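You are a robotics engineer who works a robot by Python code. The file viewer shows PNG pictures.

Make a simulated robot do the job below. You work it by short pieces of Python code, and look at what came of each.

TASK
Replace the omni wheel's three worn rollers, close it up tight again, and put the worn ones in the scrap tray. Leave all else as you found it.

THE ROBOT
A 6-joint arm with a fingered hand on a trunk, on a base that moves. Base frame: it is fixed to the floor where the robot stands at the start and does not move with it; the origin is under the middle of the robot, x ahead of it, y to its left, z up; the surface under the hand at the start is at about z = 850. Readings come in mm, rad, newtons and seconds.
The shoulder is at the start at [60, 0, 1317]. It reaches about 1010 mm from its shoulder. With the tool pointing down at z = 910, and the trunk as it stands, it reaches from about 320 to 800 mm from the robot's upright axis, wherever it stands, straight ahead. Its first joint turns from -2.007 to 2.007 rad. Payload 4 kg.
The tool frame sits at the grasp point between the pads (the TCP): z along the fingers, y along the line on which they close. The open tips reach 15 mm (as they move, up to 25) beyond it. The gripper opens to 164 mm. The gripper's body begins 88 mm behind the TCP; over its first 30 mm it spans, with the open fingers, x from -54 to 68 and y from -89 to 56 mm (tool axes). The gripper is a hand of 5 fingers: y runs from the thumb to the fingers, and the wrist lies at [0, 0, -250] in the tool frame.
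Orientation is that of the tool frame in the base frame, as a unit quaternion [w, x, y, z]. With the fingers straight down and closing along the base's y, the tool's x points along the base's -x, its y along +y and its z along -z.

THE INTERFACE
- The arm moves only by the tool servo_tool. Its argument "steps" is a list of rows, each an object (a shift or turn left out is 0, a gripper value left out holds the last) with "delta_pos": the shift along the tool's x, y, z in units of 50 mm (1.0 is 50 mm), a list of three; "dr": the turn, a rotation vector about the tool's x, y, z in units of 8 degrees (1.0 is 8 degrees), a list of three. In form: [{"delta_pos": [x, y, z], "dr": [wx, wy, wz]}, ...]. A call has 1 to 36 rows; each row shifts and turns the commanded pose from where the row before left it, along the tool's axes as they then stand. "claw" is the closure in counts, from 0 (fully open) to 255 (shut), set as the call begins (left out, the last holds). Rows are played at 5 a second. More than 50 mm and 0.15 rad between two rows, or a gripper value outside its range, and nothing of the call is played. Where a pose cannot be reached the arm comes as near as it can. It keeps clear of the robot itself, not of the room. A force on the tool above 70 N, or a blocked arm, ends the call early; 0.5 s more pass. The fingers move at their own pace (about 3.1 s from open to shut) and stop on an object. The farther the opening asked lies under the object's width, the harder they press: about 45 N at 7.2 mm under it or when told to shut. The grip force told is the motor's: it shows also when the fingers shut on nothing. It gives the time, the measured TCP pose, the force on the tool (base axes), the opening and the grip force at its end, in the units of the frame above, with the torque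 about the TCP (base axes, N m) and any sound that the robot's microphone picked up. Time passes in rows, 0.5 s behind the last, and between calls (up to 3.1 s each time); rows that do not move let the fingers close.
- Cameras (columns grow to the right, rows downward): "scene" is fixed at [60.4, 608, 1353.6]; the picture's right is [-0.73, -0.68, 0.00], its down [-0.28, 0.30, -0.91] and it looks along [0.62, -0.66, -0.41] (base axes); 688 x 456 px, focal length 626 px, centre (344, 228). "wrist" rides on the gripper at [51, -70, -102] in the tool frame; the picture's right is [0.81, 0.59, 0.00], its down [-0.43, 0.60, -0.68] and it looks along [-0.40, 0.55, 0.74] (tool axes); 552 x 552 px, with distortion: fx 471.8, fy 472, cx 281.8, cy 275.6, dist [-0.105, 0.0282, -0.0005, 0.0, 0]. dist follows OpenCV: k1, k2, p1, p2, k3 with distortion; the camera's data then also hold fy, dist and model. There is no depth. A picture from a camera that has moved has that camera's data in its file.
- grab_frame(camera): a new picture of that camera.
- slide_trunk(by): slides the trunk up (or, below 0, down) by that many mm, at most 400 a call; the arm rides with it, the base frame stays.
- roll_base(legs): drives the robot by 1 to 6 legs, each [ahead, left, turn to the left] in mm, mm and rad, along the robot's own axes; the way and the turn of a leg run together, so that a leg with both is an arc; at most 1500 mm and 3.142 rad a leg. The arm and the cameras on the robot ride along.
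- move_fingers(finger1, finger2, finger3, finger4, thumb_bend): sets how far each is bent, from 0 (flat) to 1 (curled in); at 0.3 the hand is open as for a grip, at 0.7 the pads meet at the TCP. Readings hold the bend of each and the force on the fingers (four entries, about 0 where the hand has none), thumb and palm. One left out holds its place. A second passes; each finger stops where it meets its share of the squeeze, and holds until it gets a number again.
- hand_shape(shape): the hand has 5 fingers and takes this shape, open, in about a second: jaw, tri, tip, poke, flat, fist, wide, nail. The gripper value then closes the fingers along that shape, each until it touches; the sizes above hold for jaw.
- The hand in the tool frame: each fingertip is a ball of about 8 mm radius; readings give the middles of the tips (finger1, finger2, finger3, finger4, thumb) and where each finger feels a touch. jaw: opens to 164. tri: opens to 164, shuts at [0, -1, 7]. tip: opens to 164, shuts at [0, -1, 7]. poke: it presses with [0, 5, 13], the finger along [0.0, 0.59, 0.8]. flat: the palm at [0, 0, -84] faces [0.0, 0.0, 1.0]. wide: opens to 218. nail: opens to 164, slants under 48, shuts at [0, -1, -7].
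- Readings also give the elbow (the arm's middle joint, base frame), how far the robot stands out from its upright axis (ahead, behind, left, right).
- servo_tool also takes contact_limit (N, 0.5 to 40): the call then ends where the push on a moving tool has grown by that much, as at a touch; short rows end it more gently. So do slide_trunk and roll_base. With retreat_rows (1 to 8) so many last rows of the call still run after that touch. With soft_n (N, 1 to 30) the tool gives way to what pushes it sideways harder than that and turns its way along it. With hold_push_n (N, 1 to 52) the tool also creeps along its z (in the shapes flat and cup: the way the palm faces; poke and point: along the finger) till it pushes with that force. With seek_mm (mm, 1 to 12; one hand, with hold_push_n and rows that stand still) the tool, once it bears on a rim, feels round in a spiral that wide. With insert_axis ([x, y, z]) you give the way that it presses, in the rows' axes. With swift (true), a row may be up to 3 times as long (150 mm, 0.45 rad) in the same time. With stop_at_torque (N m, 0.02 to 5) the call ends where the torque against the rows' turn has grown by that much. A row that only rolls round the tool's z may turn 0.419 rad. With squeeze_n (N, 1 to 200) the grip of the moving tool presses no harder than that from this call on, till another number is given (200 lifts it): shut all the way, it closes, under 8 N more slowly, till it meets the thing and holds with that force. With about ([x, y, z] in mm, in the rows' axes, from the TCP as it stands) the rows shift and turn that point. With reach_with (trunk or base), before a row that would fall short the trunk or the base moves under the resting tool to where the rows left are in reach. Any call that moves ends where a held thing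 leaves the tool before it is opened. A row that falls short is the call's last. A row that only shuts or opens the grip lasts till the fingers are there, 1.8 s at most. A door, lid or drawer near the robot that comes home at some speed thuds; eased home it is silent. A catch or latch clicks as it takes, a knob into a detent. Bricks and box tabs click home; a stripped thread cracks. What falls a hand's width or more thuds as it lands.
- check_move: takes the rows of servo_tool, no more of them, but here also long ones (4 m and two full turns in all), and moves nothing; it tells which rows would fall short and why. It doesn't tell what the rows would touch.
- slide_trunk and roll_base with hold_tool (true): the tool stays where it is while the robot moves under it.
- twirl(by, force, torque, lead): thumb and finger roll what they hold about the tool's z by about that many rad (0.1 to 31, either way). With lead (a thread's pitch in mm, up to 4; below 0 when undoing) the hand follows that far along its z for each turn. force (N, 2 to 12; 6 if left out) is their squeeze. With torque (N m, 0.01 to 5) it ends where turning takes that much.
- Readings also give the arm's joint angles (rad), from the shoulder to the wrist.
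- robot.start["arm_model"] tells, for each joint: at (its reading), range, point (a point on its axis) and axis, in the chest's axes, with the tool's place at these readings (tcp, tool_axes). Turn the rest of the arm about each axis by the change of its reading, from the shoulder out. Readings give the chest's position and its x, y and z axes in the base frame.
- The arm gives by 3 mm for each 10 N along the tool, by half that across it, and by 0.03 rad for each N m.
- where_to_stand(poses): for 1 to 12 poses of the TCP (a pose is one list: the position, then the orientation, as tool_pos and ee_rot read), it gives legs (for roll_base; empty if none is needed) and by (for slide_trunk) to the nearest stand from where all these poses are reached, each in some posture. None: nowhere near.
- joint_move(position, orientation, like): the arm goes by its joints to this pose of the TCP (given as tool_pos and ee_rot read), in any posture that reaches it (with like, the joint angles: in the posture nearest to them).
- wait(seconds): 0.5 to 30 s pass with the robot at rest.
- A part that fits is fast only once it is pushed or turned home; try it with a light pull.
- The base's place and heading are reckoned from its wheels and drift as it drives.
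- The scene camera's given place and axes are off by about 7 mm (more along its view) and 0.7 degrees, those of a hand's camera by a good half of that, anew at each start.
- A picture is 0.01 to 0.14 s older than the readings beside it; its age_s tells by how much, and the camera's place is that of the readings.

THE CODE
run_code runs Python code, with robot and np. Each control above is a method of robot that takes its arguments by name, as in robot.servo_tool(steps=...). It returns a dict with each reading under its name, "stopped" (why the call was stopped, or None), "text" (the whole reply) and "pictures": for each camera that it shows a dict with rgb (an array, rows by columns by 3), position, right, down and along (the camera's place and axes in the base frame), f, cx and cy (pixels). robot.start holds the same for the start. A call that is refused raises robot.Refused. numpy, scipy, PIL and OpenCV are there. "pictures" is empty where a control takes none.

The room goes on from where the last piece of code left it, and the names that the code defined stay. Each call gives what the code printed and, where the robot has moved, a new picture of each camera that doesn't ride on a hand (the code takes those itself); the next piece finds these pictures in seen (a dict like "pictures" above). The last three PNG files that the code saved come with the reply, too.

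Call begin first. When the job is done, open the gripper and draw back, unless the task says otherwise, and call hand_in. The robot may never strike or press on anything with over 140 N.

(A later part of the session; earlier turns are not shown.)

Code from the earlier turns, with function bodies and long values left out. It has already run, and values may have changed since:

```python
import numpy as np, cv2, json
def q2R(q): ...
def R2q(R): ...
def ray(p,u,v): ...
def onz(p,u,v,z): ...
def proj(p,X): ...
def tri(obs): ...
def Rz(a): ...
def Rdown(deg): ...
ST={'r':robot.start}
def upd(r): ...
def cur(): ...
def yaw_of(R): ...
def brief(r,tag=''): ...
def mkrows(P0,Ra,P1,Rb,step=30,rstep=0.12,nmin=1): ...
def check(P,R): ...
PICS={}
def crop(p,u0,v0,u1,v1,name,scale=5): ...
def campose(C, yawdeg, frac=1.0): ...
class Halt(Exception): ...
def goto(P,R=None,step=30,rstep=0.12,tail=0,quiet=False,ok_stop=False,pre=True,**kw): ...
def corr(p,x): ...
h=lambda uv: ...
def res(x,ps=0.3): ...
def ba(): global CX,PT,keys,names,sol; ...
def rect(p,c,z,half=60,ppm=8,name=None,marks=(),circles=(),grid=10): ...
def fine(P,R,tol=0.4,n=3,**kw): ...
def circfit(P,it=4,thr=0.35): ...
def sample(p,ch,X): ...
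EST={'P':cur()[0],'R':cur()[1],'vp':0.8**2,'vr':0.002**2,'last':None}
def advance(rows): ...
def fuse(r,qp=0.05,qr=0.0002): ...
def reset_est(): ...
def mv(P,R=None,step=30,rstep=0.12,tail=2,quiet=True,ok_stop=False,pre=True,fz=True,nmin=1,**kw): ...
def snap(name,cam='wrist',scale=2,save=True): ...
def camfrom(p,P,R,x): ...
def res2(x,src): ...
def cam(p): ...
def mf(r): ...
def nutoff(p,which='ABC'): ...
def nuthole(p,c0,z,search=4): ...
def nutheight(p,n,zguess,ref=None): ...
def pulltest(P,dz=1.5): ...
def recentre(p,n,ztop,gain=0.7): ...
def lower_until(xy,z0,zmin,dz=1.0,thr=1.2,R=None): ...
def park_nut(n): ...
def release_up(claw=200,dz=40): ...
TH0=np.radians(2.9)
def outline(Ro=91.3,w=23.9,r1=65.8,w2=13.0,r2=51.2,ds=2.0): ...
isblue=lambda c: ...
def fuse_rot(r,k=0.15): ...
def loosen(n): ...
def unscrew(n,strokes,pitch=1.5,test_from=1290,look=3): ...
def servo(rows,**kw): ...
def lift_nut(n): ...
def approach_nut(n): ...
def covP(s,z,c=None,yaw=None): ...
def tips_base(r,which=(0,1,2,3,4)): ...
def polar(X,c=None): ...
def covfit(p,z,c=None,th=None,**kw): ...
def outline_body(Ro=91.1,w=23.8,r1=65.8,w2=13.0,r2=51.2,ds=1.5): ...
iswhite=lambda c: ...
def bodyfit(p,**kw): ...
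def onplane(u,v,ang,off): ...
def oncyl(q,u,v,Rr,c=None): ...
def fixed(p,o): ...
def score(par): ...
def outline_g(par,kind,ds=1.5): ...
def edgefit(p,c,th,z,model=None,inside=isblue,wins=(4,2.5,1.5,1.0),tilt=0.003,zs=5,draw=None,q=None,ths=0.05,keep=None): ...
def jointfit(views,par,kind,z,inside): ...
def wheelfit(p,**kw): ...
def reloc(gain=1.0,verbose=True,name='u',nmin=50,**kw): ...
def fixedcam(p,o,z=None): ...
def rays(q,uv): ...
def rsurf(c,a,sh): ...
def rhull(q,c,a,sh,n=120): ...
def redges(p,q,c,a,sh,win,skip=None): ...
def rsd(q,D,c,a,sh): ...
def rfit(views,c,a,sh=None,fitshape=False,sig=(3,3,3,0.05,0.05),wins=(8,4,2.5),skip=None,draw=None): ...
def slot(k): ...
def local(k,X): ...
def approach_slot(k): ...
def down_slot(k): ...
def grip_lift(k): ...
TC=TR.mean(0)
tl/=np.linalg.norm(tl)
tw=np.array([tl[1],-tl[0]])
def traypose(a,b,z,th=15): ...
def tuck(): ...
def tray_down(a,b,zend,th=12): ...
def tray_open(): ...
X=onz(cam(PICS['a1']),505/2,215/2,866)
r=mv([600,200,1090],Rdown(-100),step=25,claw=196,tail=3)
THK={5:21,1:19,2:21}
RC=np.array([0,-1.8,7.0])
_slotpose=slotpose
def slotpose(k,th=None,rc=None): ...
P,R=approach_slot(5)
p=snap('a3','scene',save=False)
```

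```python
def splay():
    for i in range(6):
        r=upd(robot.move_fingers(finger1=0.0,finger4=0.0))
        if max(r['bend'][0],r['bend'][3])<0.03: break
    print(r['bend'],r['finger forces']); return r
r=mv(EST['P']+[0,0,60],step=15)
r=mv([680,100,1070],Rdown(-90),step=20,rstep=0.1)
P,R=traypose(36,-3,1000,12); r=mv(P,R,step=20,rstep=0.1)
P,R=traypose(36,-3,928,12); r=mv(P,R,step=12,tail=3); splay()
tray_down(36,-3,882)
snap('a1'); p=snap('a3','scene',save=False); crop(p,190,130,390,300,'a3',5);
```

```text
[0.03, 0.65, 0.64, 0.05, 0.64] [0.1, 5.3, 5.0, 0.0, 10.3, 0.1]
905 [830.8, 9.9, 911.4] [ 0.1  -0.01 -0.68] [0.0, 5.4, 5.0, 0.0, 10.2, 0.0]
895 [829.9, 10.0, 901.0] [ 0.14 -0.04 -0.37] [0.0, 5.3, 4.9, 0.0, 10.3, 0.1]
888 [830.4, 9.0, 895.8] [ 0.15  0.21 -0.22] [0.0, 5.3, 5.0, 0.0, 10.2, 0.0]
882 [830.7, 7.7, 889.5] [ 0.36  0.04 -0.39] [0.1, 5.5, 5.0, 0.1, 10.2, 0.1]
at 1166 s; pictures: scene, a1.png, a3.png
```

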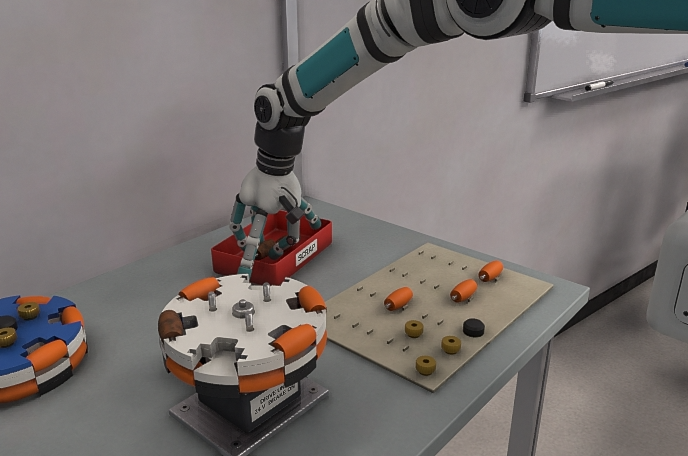

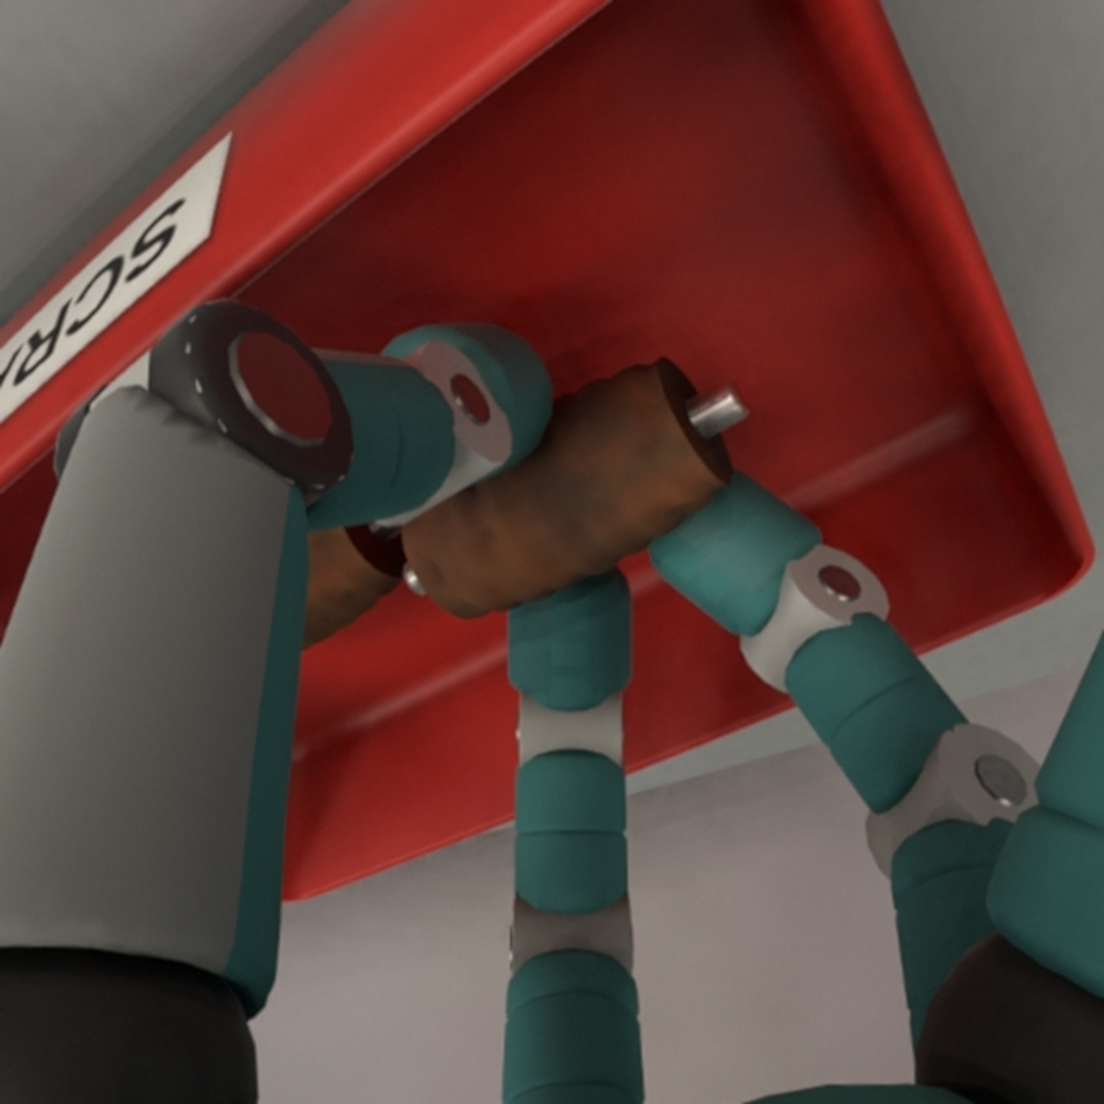

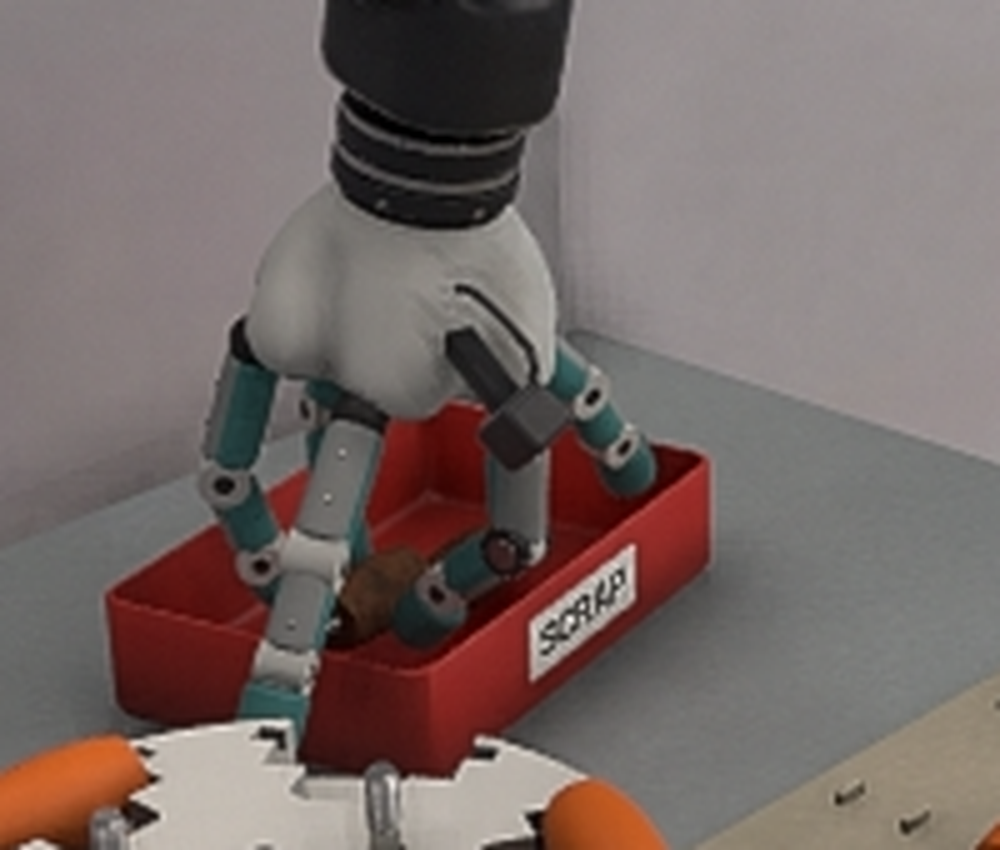

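```python
P,R=traypose(37,1,879,12); r=mv(P,R,step=3,tail=3); print(mf(r))
tray_open(); r=upd(robot.wait(seconds=1))
P=EST['P'].copy(); r=mv(P+[0,0,25],step=5,tail=1); r=mv(P+[-10,0,70],step=10,tail=3); brief(r)
snap('a1')
r=mv([760,20,1060],Rdown(-70),step=20)
r=upd(robot.hand_shape(shape='tip'))
r=mv([590,290,1070],Rdown(-27),step=25,claw=200,tail=3); reloc(); print(r['joint angles'])
for th in (18,20,22):
    P,R=slotpose(1,th); print(th,[check(P+d,R).split('fingertips')[0][:120] for d in (0,-R[:,2]*25,np.array([0,0,40]))])
```

```text
[-0.14  0.01 -0.34]
 t 1169.3 pos [832.4, 11.0, 886.7] yaw -73.7 F [0.2, 0.2, 0.0] M [0.01, 0.0, -0.01] w 97.9 g 0.1 stop None
    ['mean force: [0.2, -0.04, 0.24]']
[0.03, 0.6, 0.6, 0.05, 0.6] [0.1, 0.0, 0.1, 0.1, 0.0, 0.0]
 t 1173.4 pos [822.2, 11.3, 956.6] yaw -73.7 F [-0.2, -1.1, -0.3] M [0.0, -0.02, -0.02] w 97.9 g 0.0 stop None
    ['mean force: [-0.03, 0.16, 0.09]', "joints allow a turn about the tool's z of: [3.316, -2.618]"]
reloc [-1.51  0.22 -3.  ] yaw 0.02 [-0.04  0.02] 173 0.1
[-0.499, 0.714, 0.0, 1.527, -0.002, 0.895, -0.6]
18 ['every row is in reach\n', 'every row is in reach\n', 'every row is in reach\n']
20 ['every row is in reach\n', 'every row is in reach\n', 'every row is in reach\n']
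22 ['every row is in reach\n', 'every row is in reach\n', 'every row is in reach\n']
at 1180 s; pictures: scene, a1.png
```

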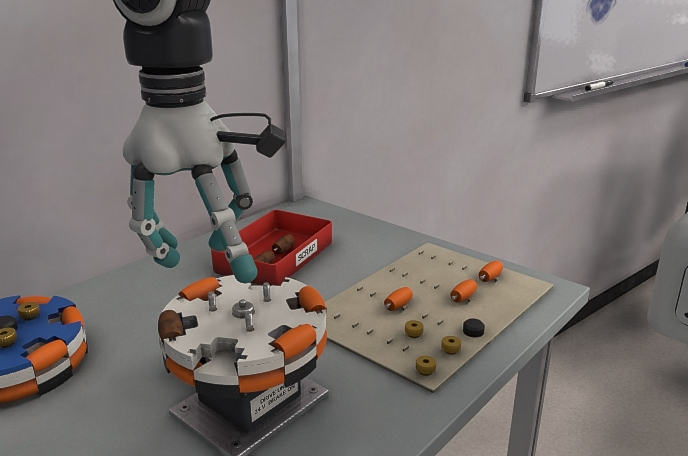

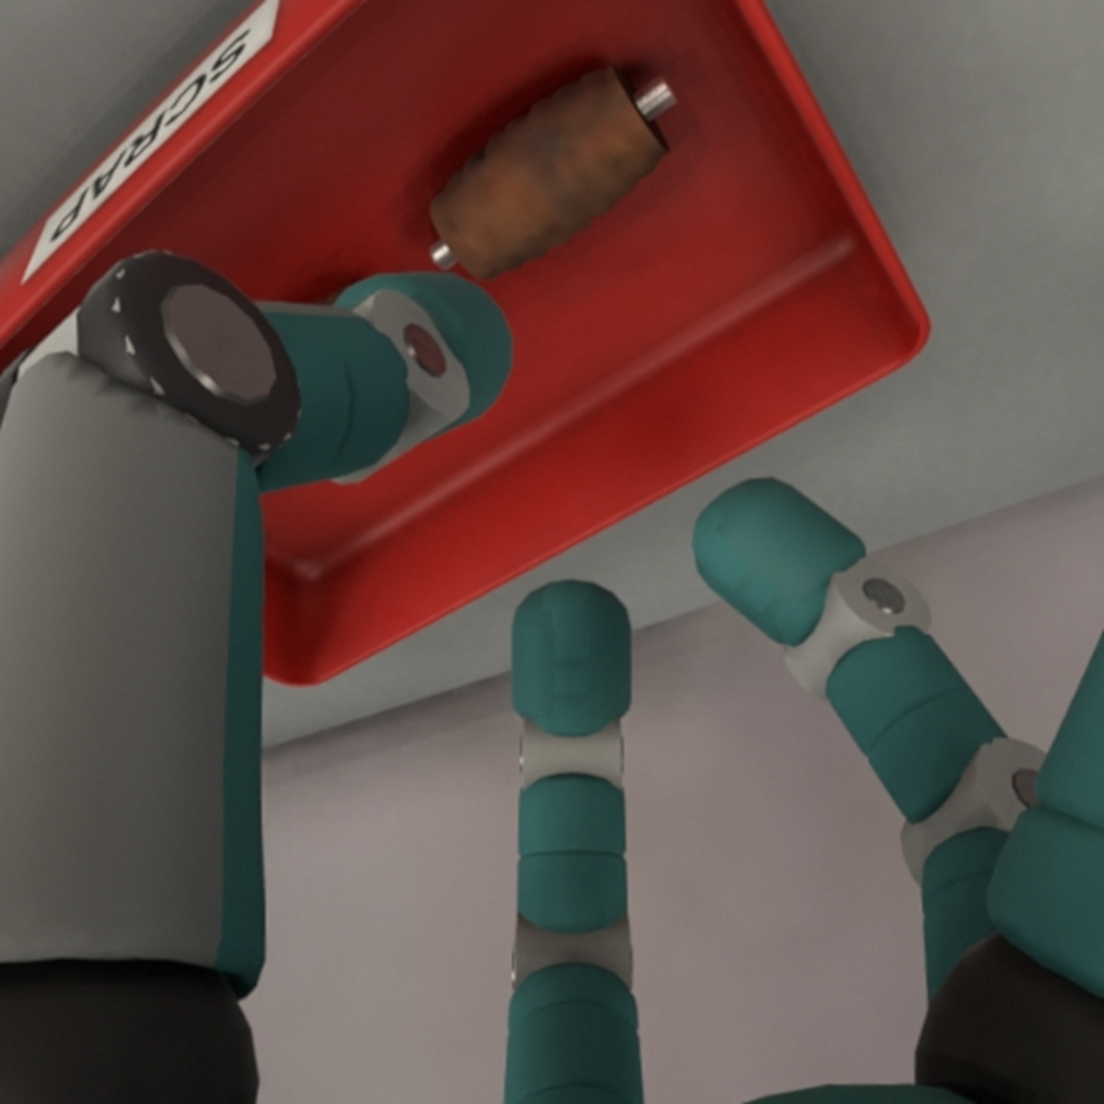

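```python
THK={5:22,1:20,2:22}
def approach_slot(k):
    P,R=slotpose(k); zt=R[:,2]
    r=mv(P-zt*20+[0,0,25],R,claw=200,tail=3,step=20,rstep=0.1); fuse_rot(r); reloc()
    r=mv(P-zt*20,R,step=6,tail=3,fz=False); reloc(); print(local(k,tips_base(r)),r['joint angles'])
    return P,R
P,R=approach_slot(1); down_slot(1); grip_lift(1)
snap('a1'); p=snap('a3','scene',save=False); crop(p,100,190,330,400,'a3',5);
```

```text
reloc [0.55 0.53 0.58] yaw 0.1 [ 0.01 -0.03] 152 0.16
reloc [ 1.22 -1.07  0.04] yaw 0.1 [-0.01 -0.  ] 115 0.15
[[  60.55  114.25 1026.66]
 [ 108.61   16.99  989.44]
 [ 107.29  -13.71  990.01]
 [  61.18 -111.95 1026.22]
 [  64.97    1.24 1007.01]] [-0.613, 1.154, 0.0, 0.948, -0.164, 1.353, -0.424]
12 [ 0.02  0.06 -0.09] [0.0, 0.0, 0.1, 0.0, 0.0, 0.0]
reloc [ 0.63 -0.28  0.4 ] yaw 0.11 [-0.02 -0.01] 106 0.18
7 [-0.03  0.04 -0.09] [0.1, 0.1, 0.1, 0.0, 0.1, 0.0]
3 [-0.01 -0.26 -0.36] [0.0, 0.1, 0.0, 0.0, 0.1, 0.0]
reloc [-0.96  0.11 -0.12] yaw 0.1 [-0.01 -0.01] 106 0.19
0 [-0.14 -0.11  0.21] [0.0, 0.0, 0.0, 0.1, 0.1, 0.0]
[[  53.18  112.8  1007.9 ]
 [ 101.36   15.6   970.67]
 [ 100.08  -15.1   971.25]
 [  54.09 -113.4  1007.46]
 [  57.74   -0.2   988.25]]
 t 1190.2 pos [598.3, 326.5, 983.2] yaw -27.0 F [0.1, 0.5, -0.4] M [0.0, 0.0, 0.0] w 25.1 g 10.1 stop None
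    ['mean force: [0.09, 0.35, 0.38]', 'touch: [-, [10.1, 9.9, 5.3], [-9.4, 10.1, 5.9], -, [0.1, -14.9, 5.9]]', "joints allow a turn about the tool's z of: [3.316, -2.443]"]
[0.0, 4.9, 5.3, 0.0, 9.0, 0.0] [[93.1, -30.2, 4.8], [11.1, 15.5, 6.0], [-10.8, 16.4, 7.2], [-95.6, -31.2, 3.2], [-0.5, -20.3, 6.3]]
1.5 [0.59 1.19 0.04] [0.0, 5.5, 6.4, 0.1, 9.0, 0.0] 25.1
4 [-0.05  0.49 -0.14] [0.0, 4.7, 5.6, 0.0, 9.6, 0.0] 25.1
8 [ 0.35 -0.13 -0.44] [0.0, 5.0, 5.6, 0.0, 10.0, 0.1] 25.3
14 [-0.12 -0.24 -0.44] [0.1, 5.1, 5.6, 0.0, 10.0, 0.1] 25.3
25 [-0.04  0.24 -0.77] [0.0, 5.0, 5.2, 0.0, 10.0, 0.0] 24.6
at 1198 s; pictures: scene, a2.png, a1.png, a3.png
```

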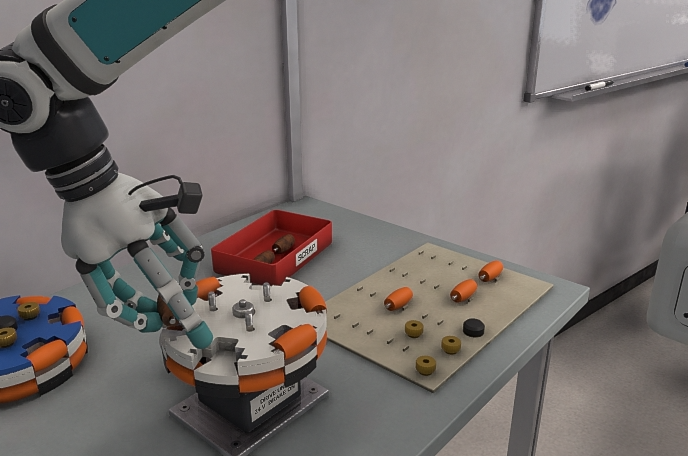

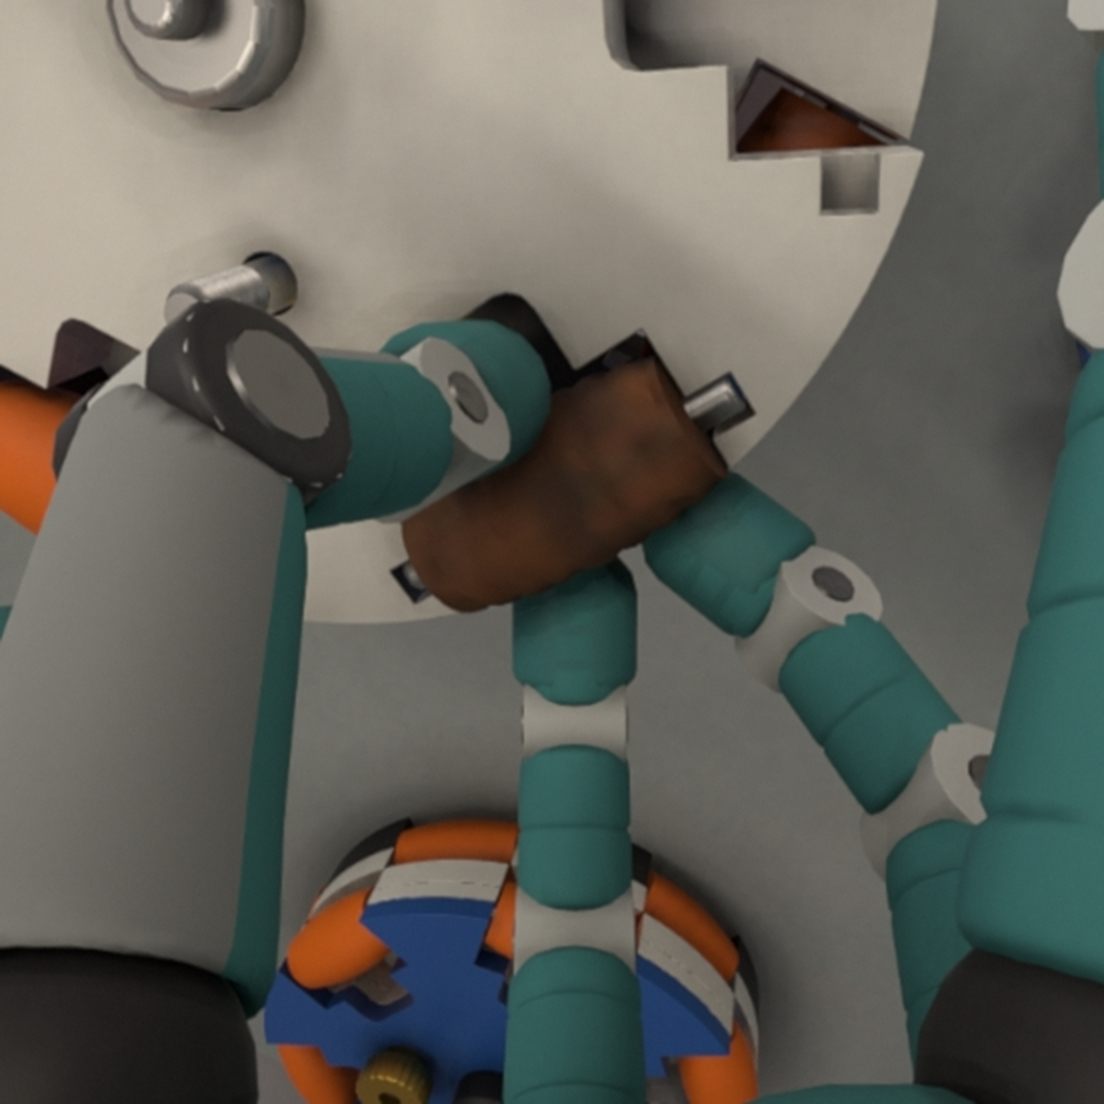

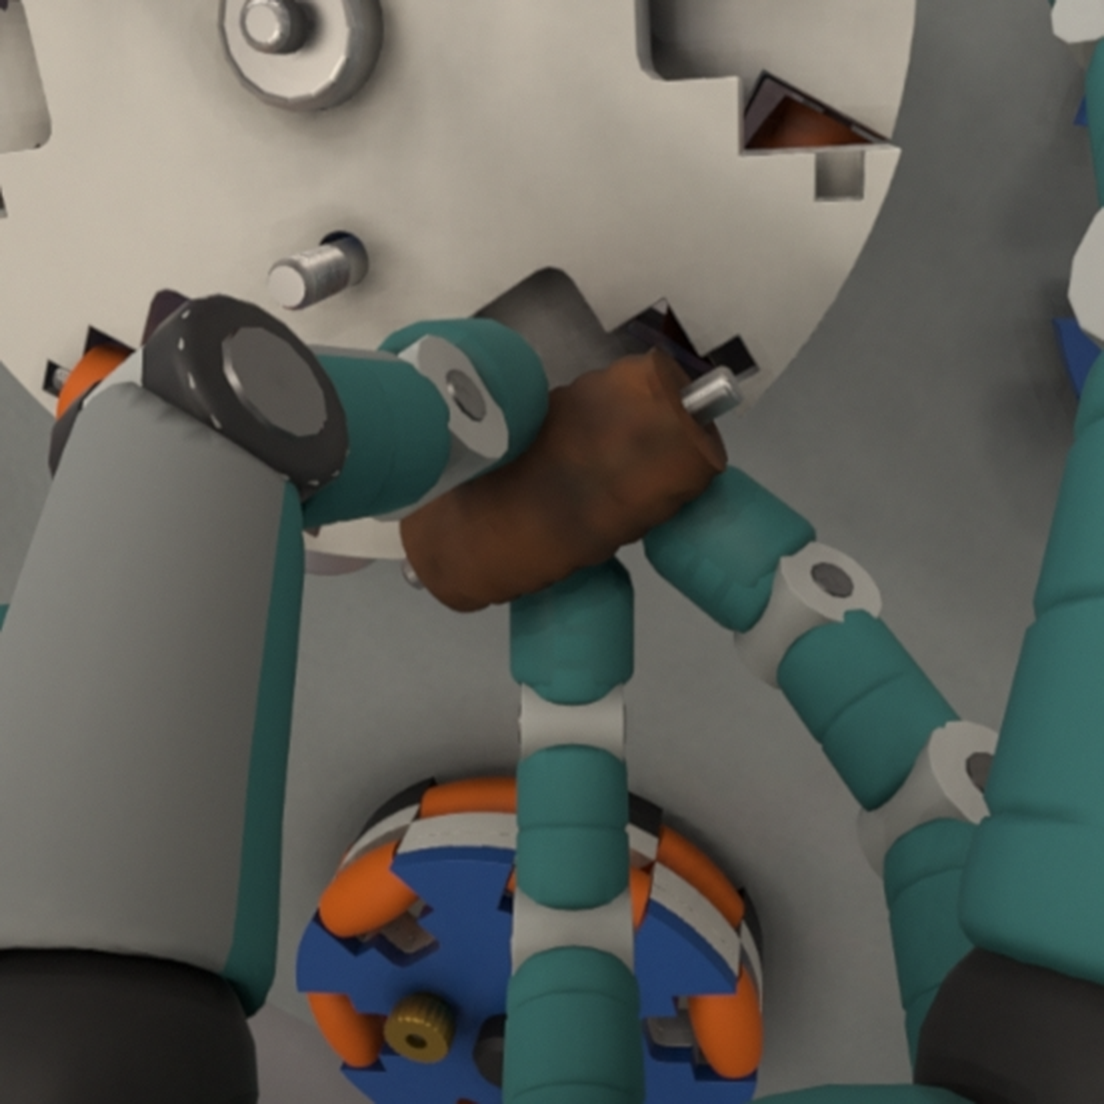

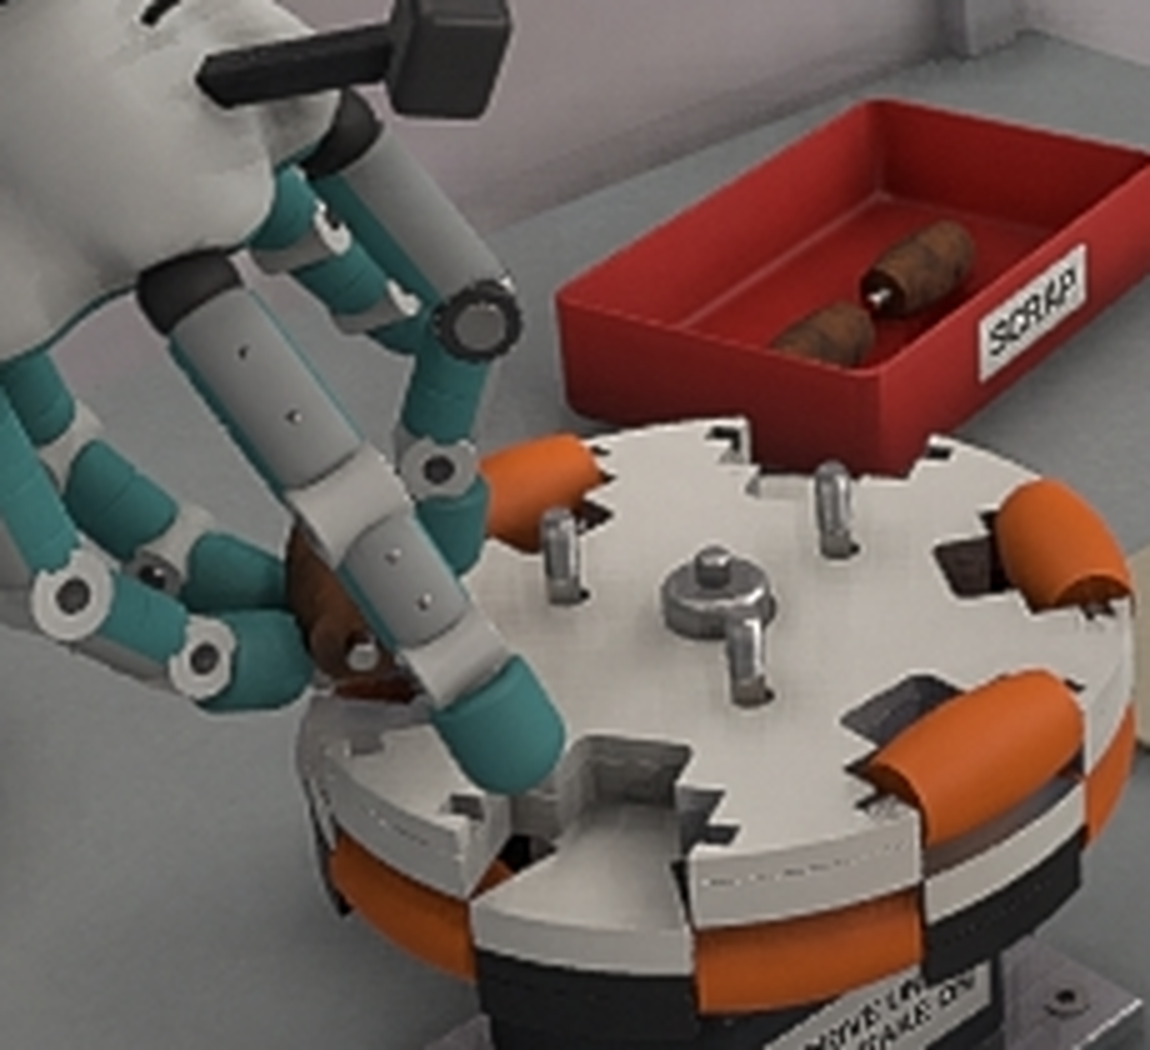

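```python
P=EST['P'].copy(); r=mv(P+[0,0,15],step=8)
r=mv([590,290,1075],Rdown(-30),step=15,rstep=0.08)
r=mv([690,120,1070],Rdown(-70),step=20,rstep=0.1)
P,R=traypose(36,26,1000,18); r=mv(P,R,step=20,rstep=0.1)
P,R=traypose(36,26,930,18); r=mv(P,R,step=12,tail=3); splay()
p=snap('a2')
tray_down(36,26,893,18)
snap('a1'); p=snap('a3','scene',save=False); crop(p,190,130,390,300,'a3',5);
```

```text
[0.0, 0.65, 0.65, 0.2, 0.63] [0.0, 4.8, 5.4, 0.0, 10.1, 0.0]
905 [857.6, 17.9, 912.1] [-0.07 -0.36 -0.45] [0.1, 4.8, 5.4, 0.0, 10.2, 0.0]
895 [857.8, 17.4, 900.9] [ 0.55  0.44 -0.68] [0.0, 4.7, 5.5, 0.0, 10.1, 0.0]
893 [857.5, 17.0, 900.7] [-0.05  0.08 -0.65] [0.0, 4.8, 5.4, 0.0, 10.1, 0.0]
at 1219 s; pictures: scene, a2.png, a1.png, a3.png
```

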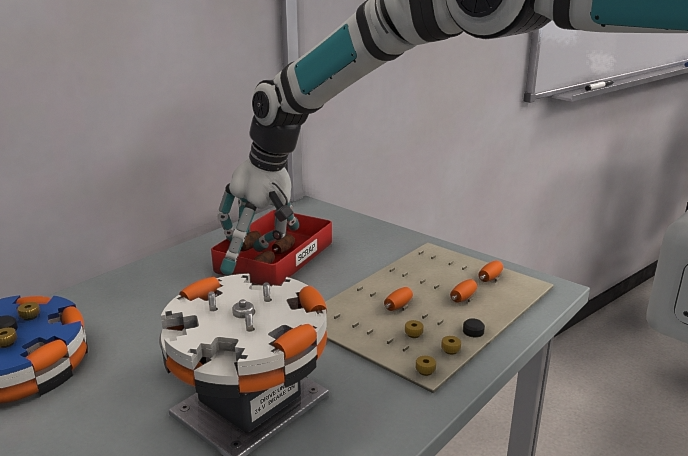

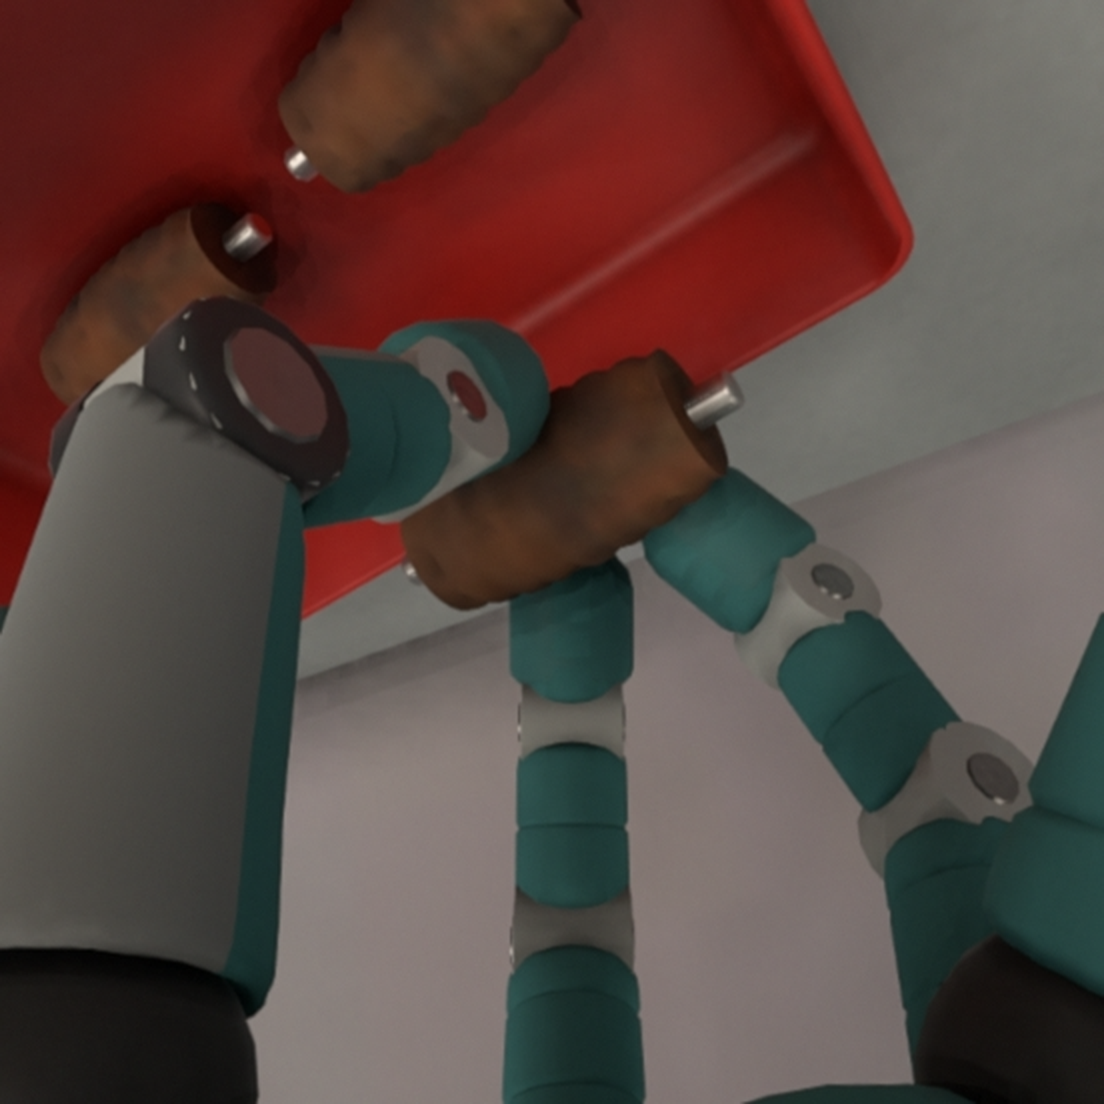

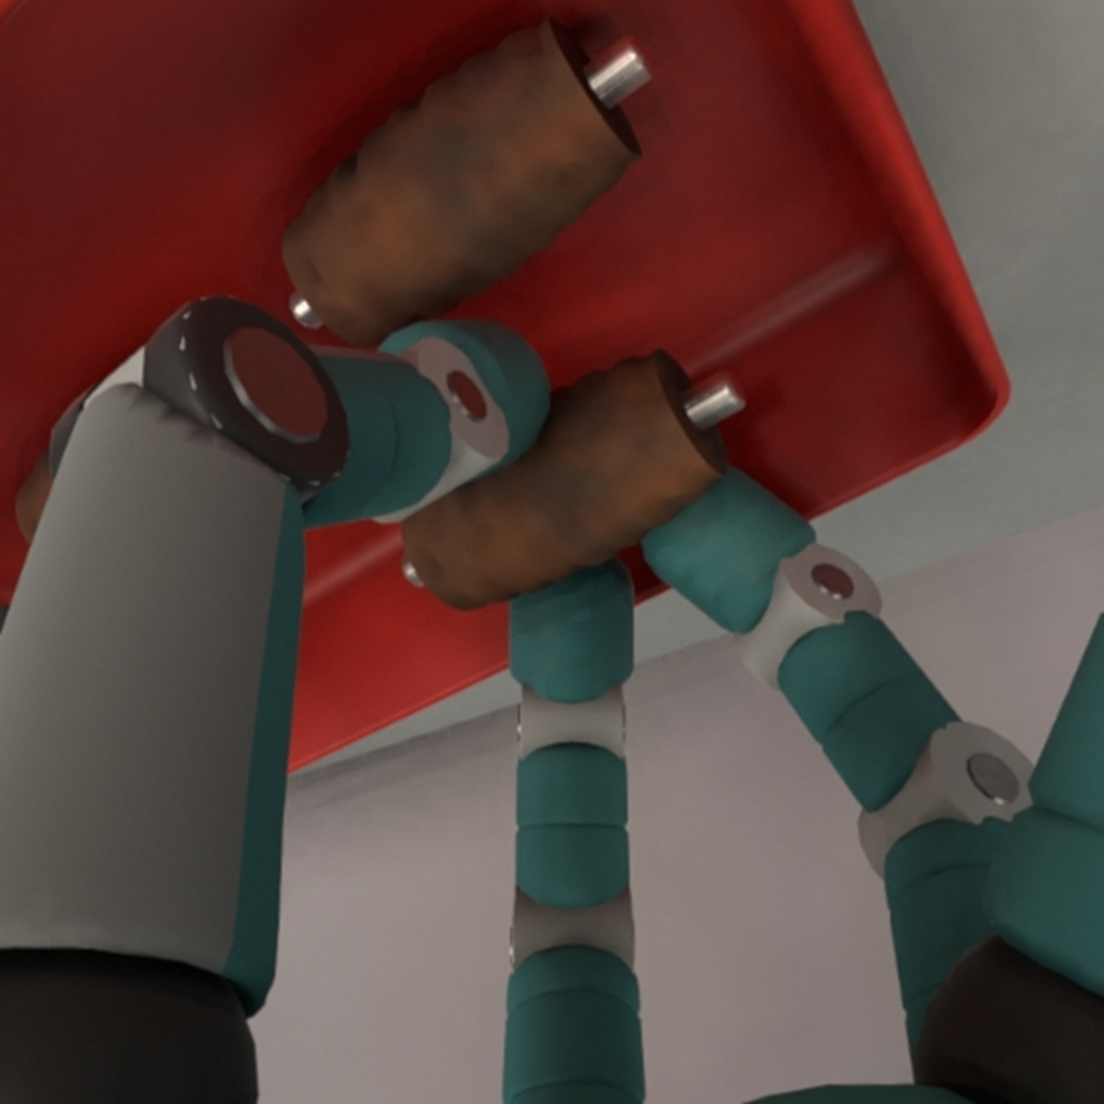

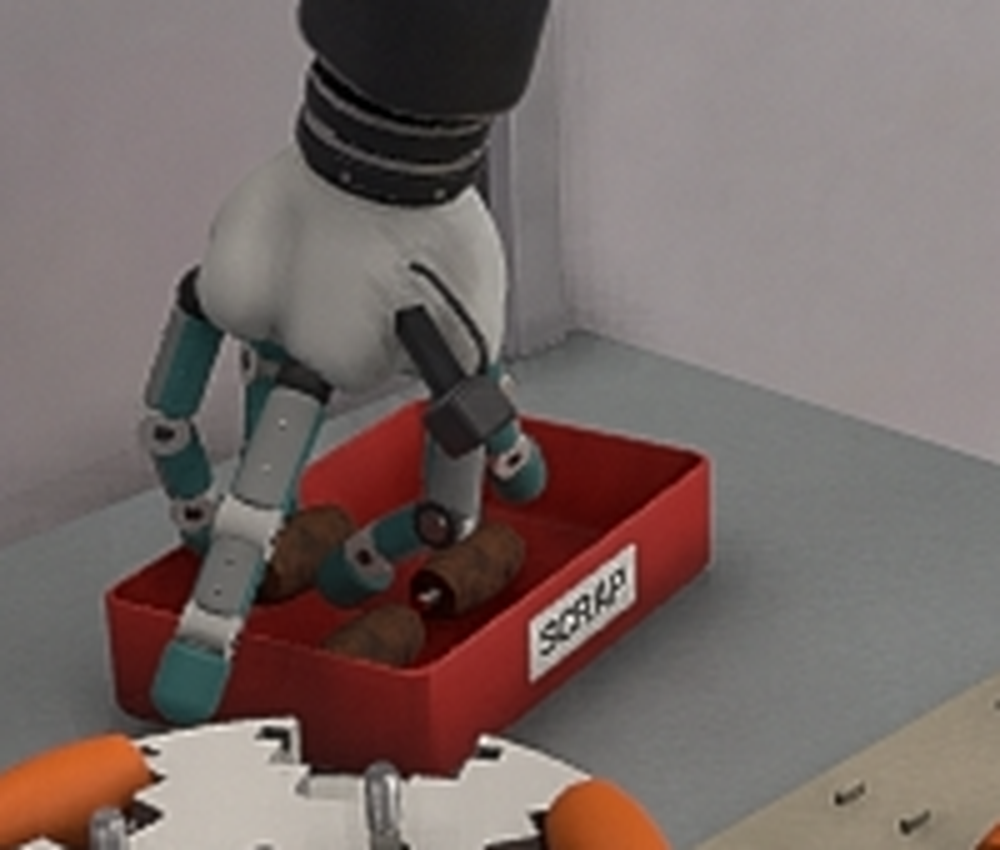

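```python
for i in range(2): r=upd(robot.move_fingers(finger2=0.615,finger3=0.615,thumb_bend=0.612))
brief(r); print(r['finger forces']); r=upd(robot.wait(seconds=1))
P=EST['P'].copy(); r=mv(P+[0,0,25],step=5,tail=1); r=mv(P+[-10,0,80],step=10,tail=3); snap('a2')
r=mv([720,-60,1020],Rdown(-80),step=20)
r=upd(robot.hand_shape(shape='tip'))
NEW={1:np.array([577.5,-40.5,868]),2:np.array([514.5,-129.0,868]),3:np.array([519,-214.0,868])}
AX=np.array([-np.sin(TH0),np.cos(TH0),0])
def find_roller(i):
    c=NEW[i]; V=[]
    r=mv(np.r_[c[:2],980],Rdown(-87),claw=150,step=25); fuse_rot(r)
    for yaw,z in ((-150,935),(-87,935),(-30,935),(-87,915)):
        r=mv(np.r_[c[:2],z],Rdown(yaw),tail=3,step=15); p=snap('u',save=False); V.append((p,cam(p)))
    o=rfit(V[::-1],c,AX,wins=(20,10,5,2.5),sig=(6,6,6,0.1,0.02),draw='a3'); print(o)
    return o
o=find_roller(2); snap('a1');
```

```text
t 1220.5 pos [857.7, 17.0, 901.0] yaw -73.2 F [-0.1, -0.1, -1.0] M [-0.01, 0.0, -0.02] w 96.6 g 0.1 stop None
    ['mean force: [0.24, 0.07, -0.02]']
[0.1, 0.1, 0.0, 0.0, 0.0, 0.1]
{'c': array([ 514.98, -129.63,  868.26]), 'a': array([-0.04,  1.  , -0.  ]), 'sh': array([12.75, 22.9 ,  9.8 ]), 'n': 352, 'med': 0.25}
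at 1241 s; pictures: scene, a2.png, a3.png, a1.png
```

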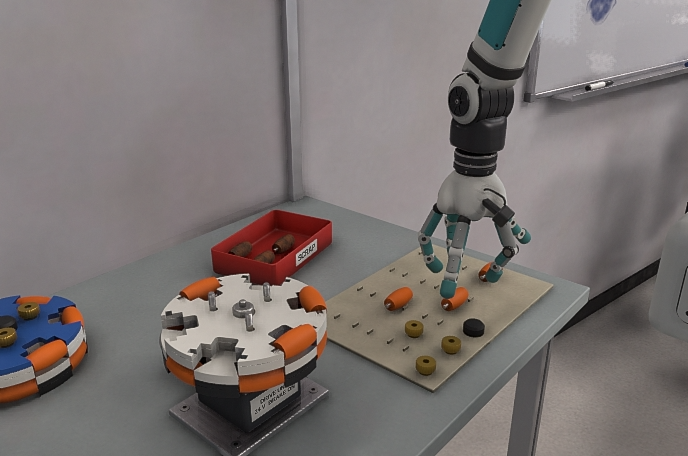

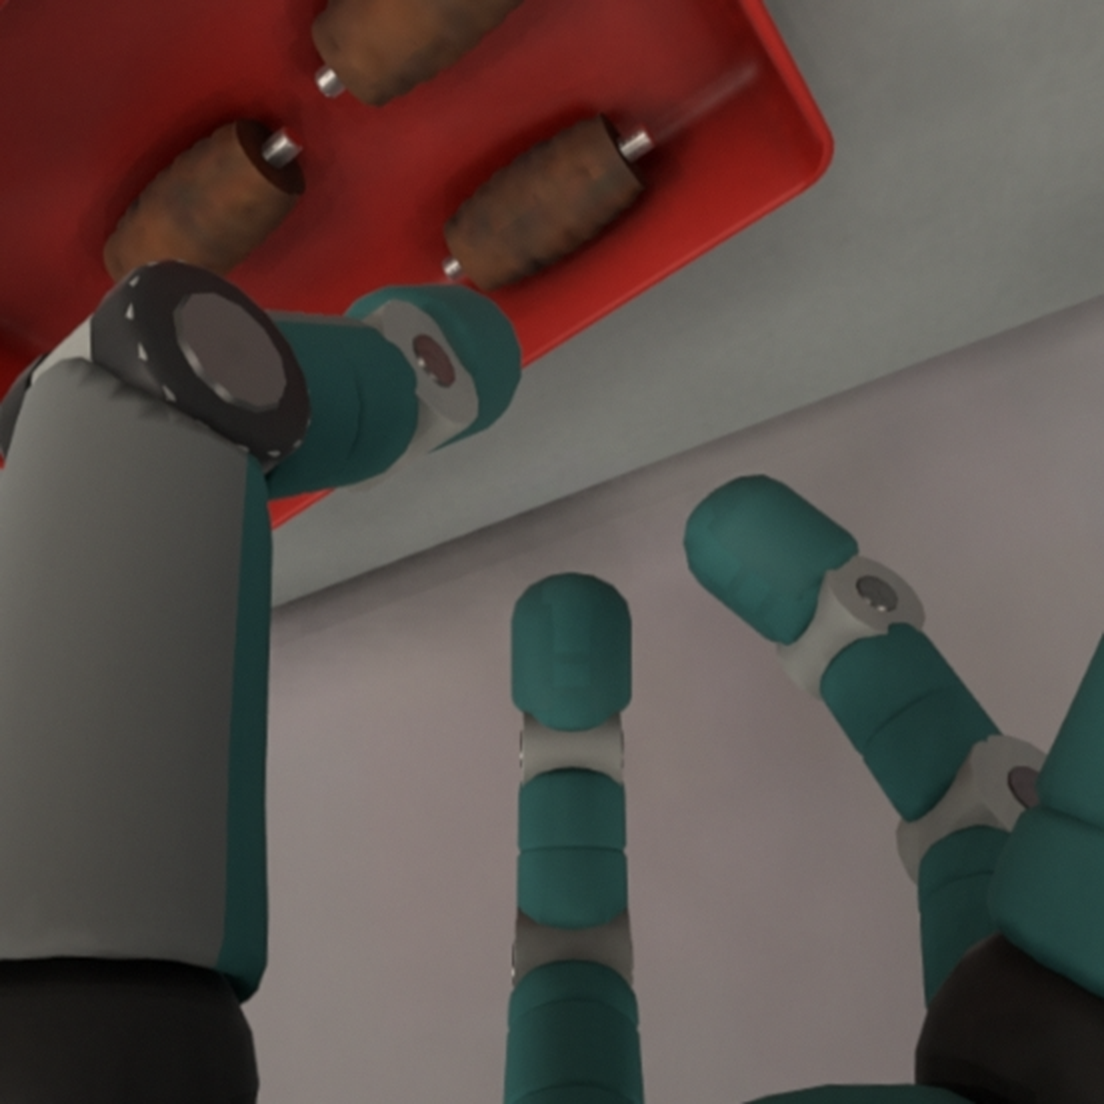

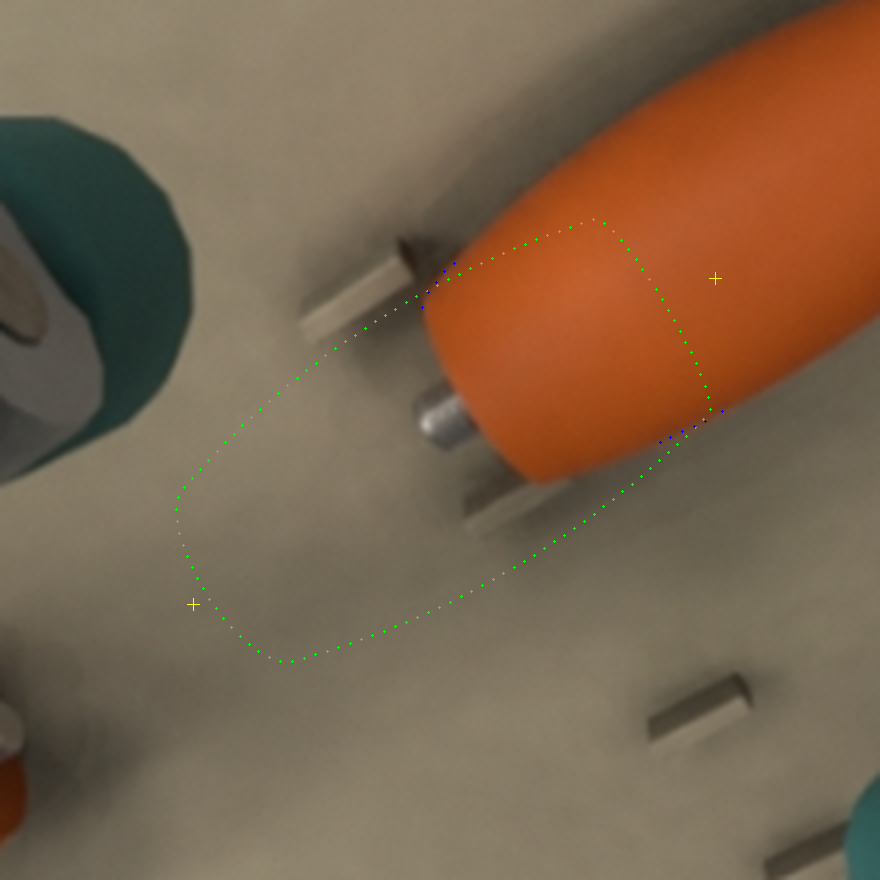

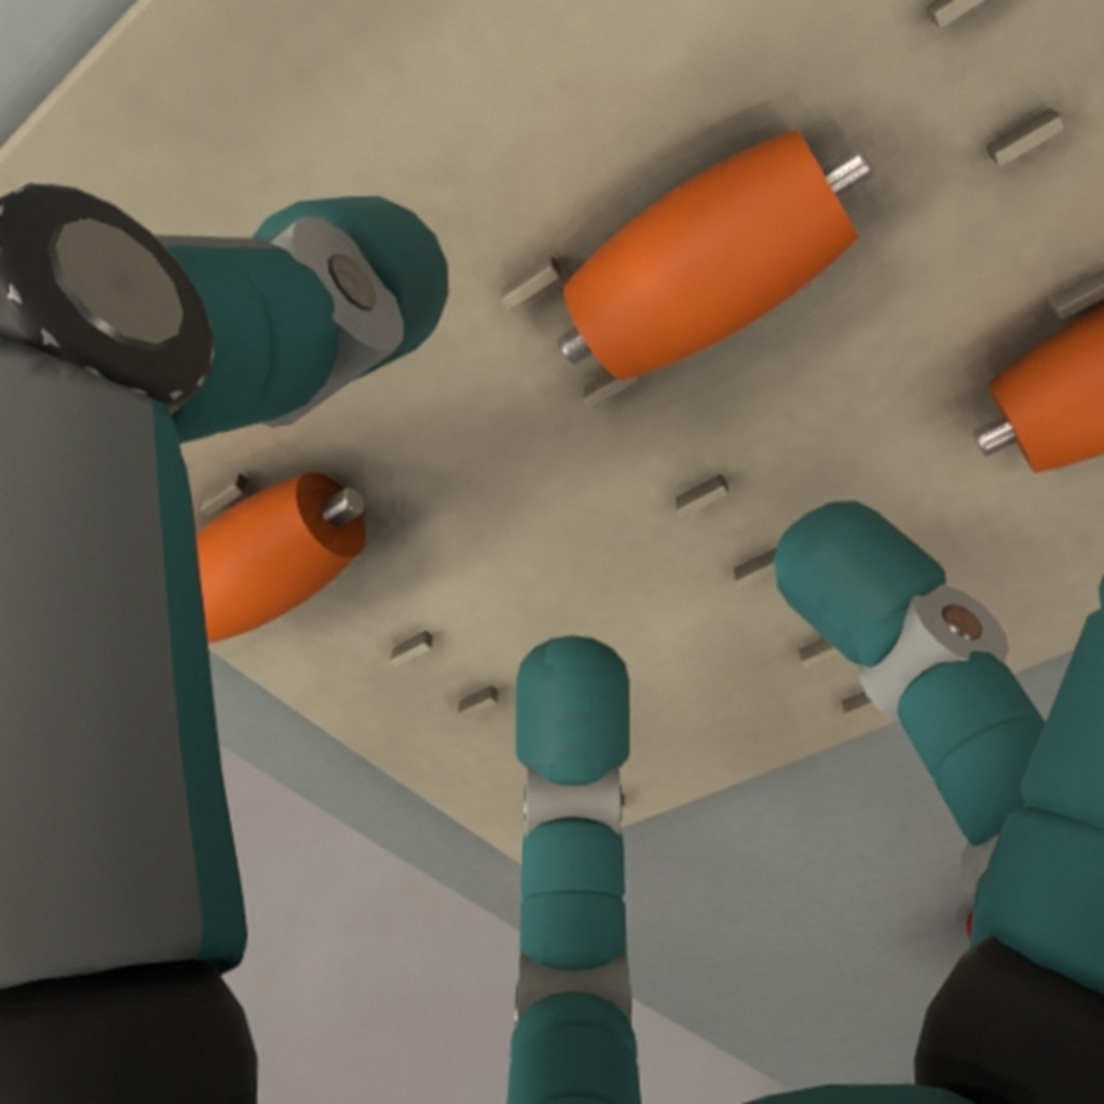

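```python
print(ST['r']['text'])
r=upd(robot.wait(seconds=2))
p=snap('a1'); X=onz(cam(p),712/2,258/2,868); print(X)
for k in ('u','a1'):
    print(rfit([(PICS[k],cam(PICS[k]))],X,AX,wins=(14,8,4,2.5),sig=(6,6,1,0.15,0.02),draw='a2'))
s_=snap('a3','scene',save=False); crop(s_,320,220,570,400,'a3',4);
```

```text
time: 1241.0
tool_pos: [514.3, -129.4, 915.7]
ee_rot: [-0.003, 0.687, 0.726, 0.0]
contact_force: [-0.8, 0.1, 1.5]
mean force: [0.35, -0.47, -0.26]
moment: [0.01, 0.0, 0.0]
gripper_width: 68.2
grip_force: 0.2
shape: tip
bend: [0.0, 0.53, 0.54, 0.0, 0.53]
finger forces: [0.0, 0.1, 0.1, 0.1, 0.0, 0.0]
fingertips: [[113.2, -35.8, -11.4], [25.5, 34.3, 6.5], [-23.8, 33.5, 5.2], [-113.5, -37.0, -11.2], [0.7, -42.0, 6.3]]
joint angles: [0.279, 0.789, 0.0, 1.951, 0.005, 0.405, -0.34]
elbow: [326.1, -76.1, 1524.7]
joints allow a turn about the tool's z of: [3.316, -2.618]
trunk travel left (down, up): [-833.0, 157.0]
robot x, y, heading: [1.8, 1.5, 0.001]
stands out: [586.0, 308.0, 308.0, 308.0]
chest position: [1.0, 0.8, 1301.9]
chest axes: [[1.0, 0.0, -0.0016], [0.0, 1.0, -0.0003], [0.0016, 0.0003, 1.0]]
[511.06 -98.32 868.  ]
{'c': array([510.41, -99.16, 868.85]), 'a': array([-0.06,  1.  , -0.  ]), 'sh': array([12.75, 22.9 ,  9.8 ]), 'n': 120, 'med': 0.03}
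{'c': array([510.52, -99.2 , 868.73]), 'a': array([-0.06,  1.  , -0.  ]), 'sh': array([12.75, 22.9 ,  9.8 ]), 'n': 120, 'med': 0.04}
at 1243 s; pictures: scene, a1.png, a2.png, a3.png
```

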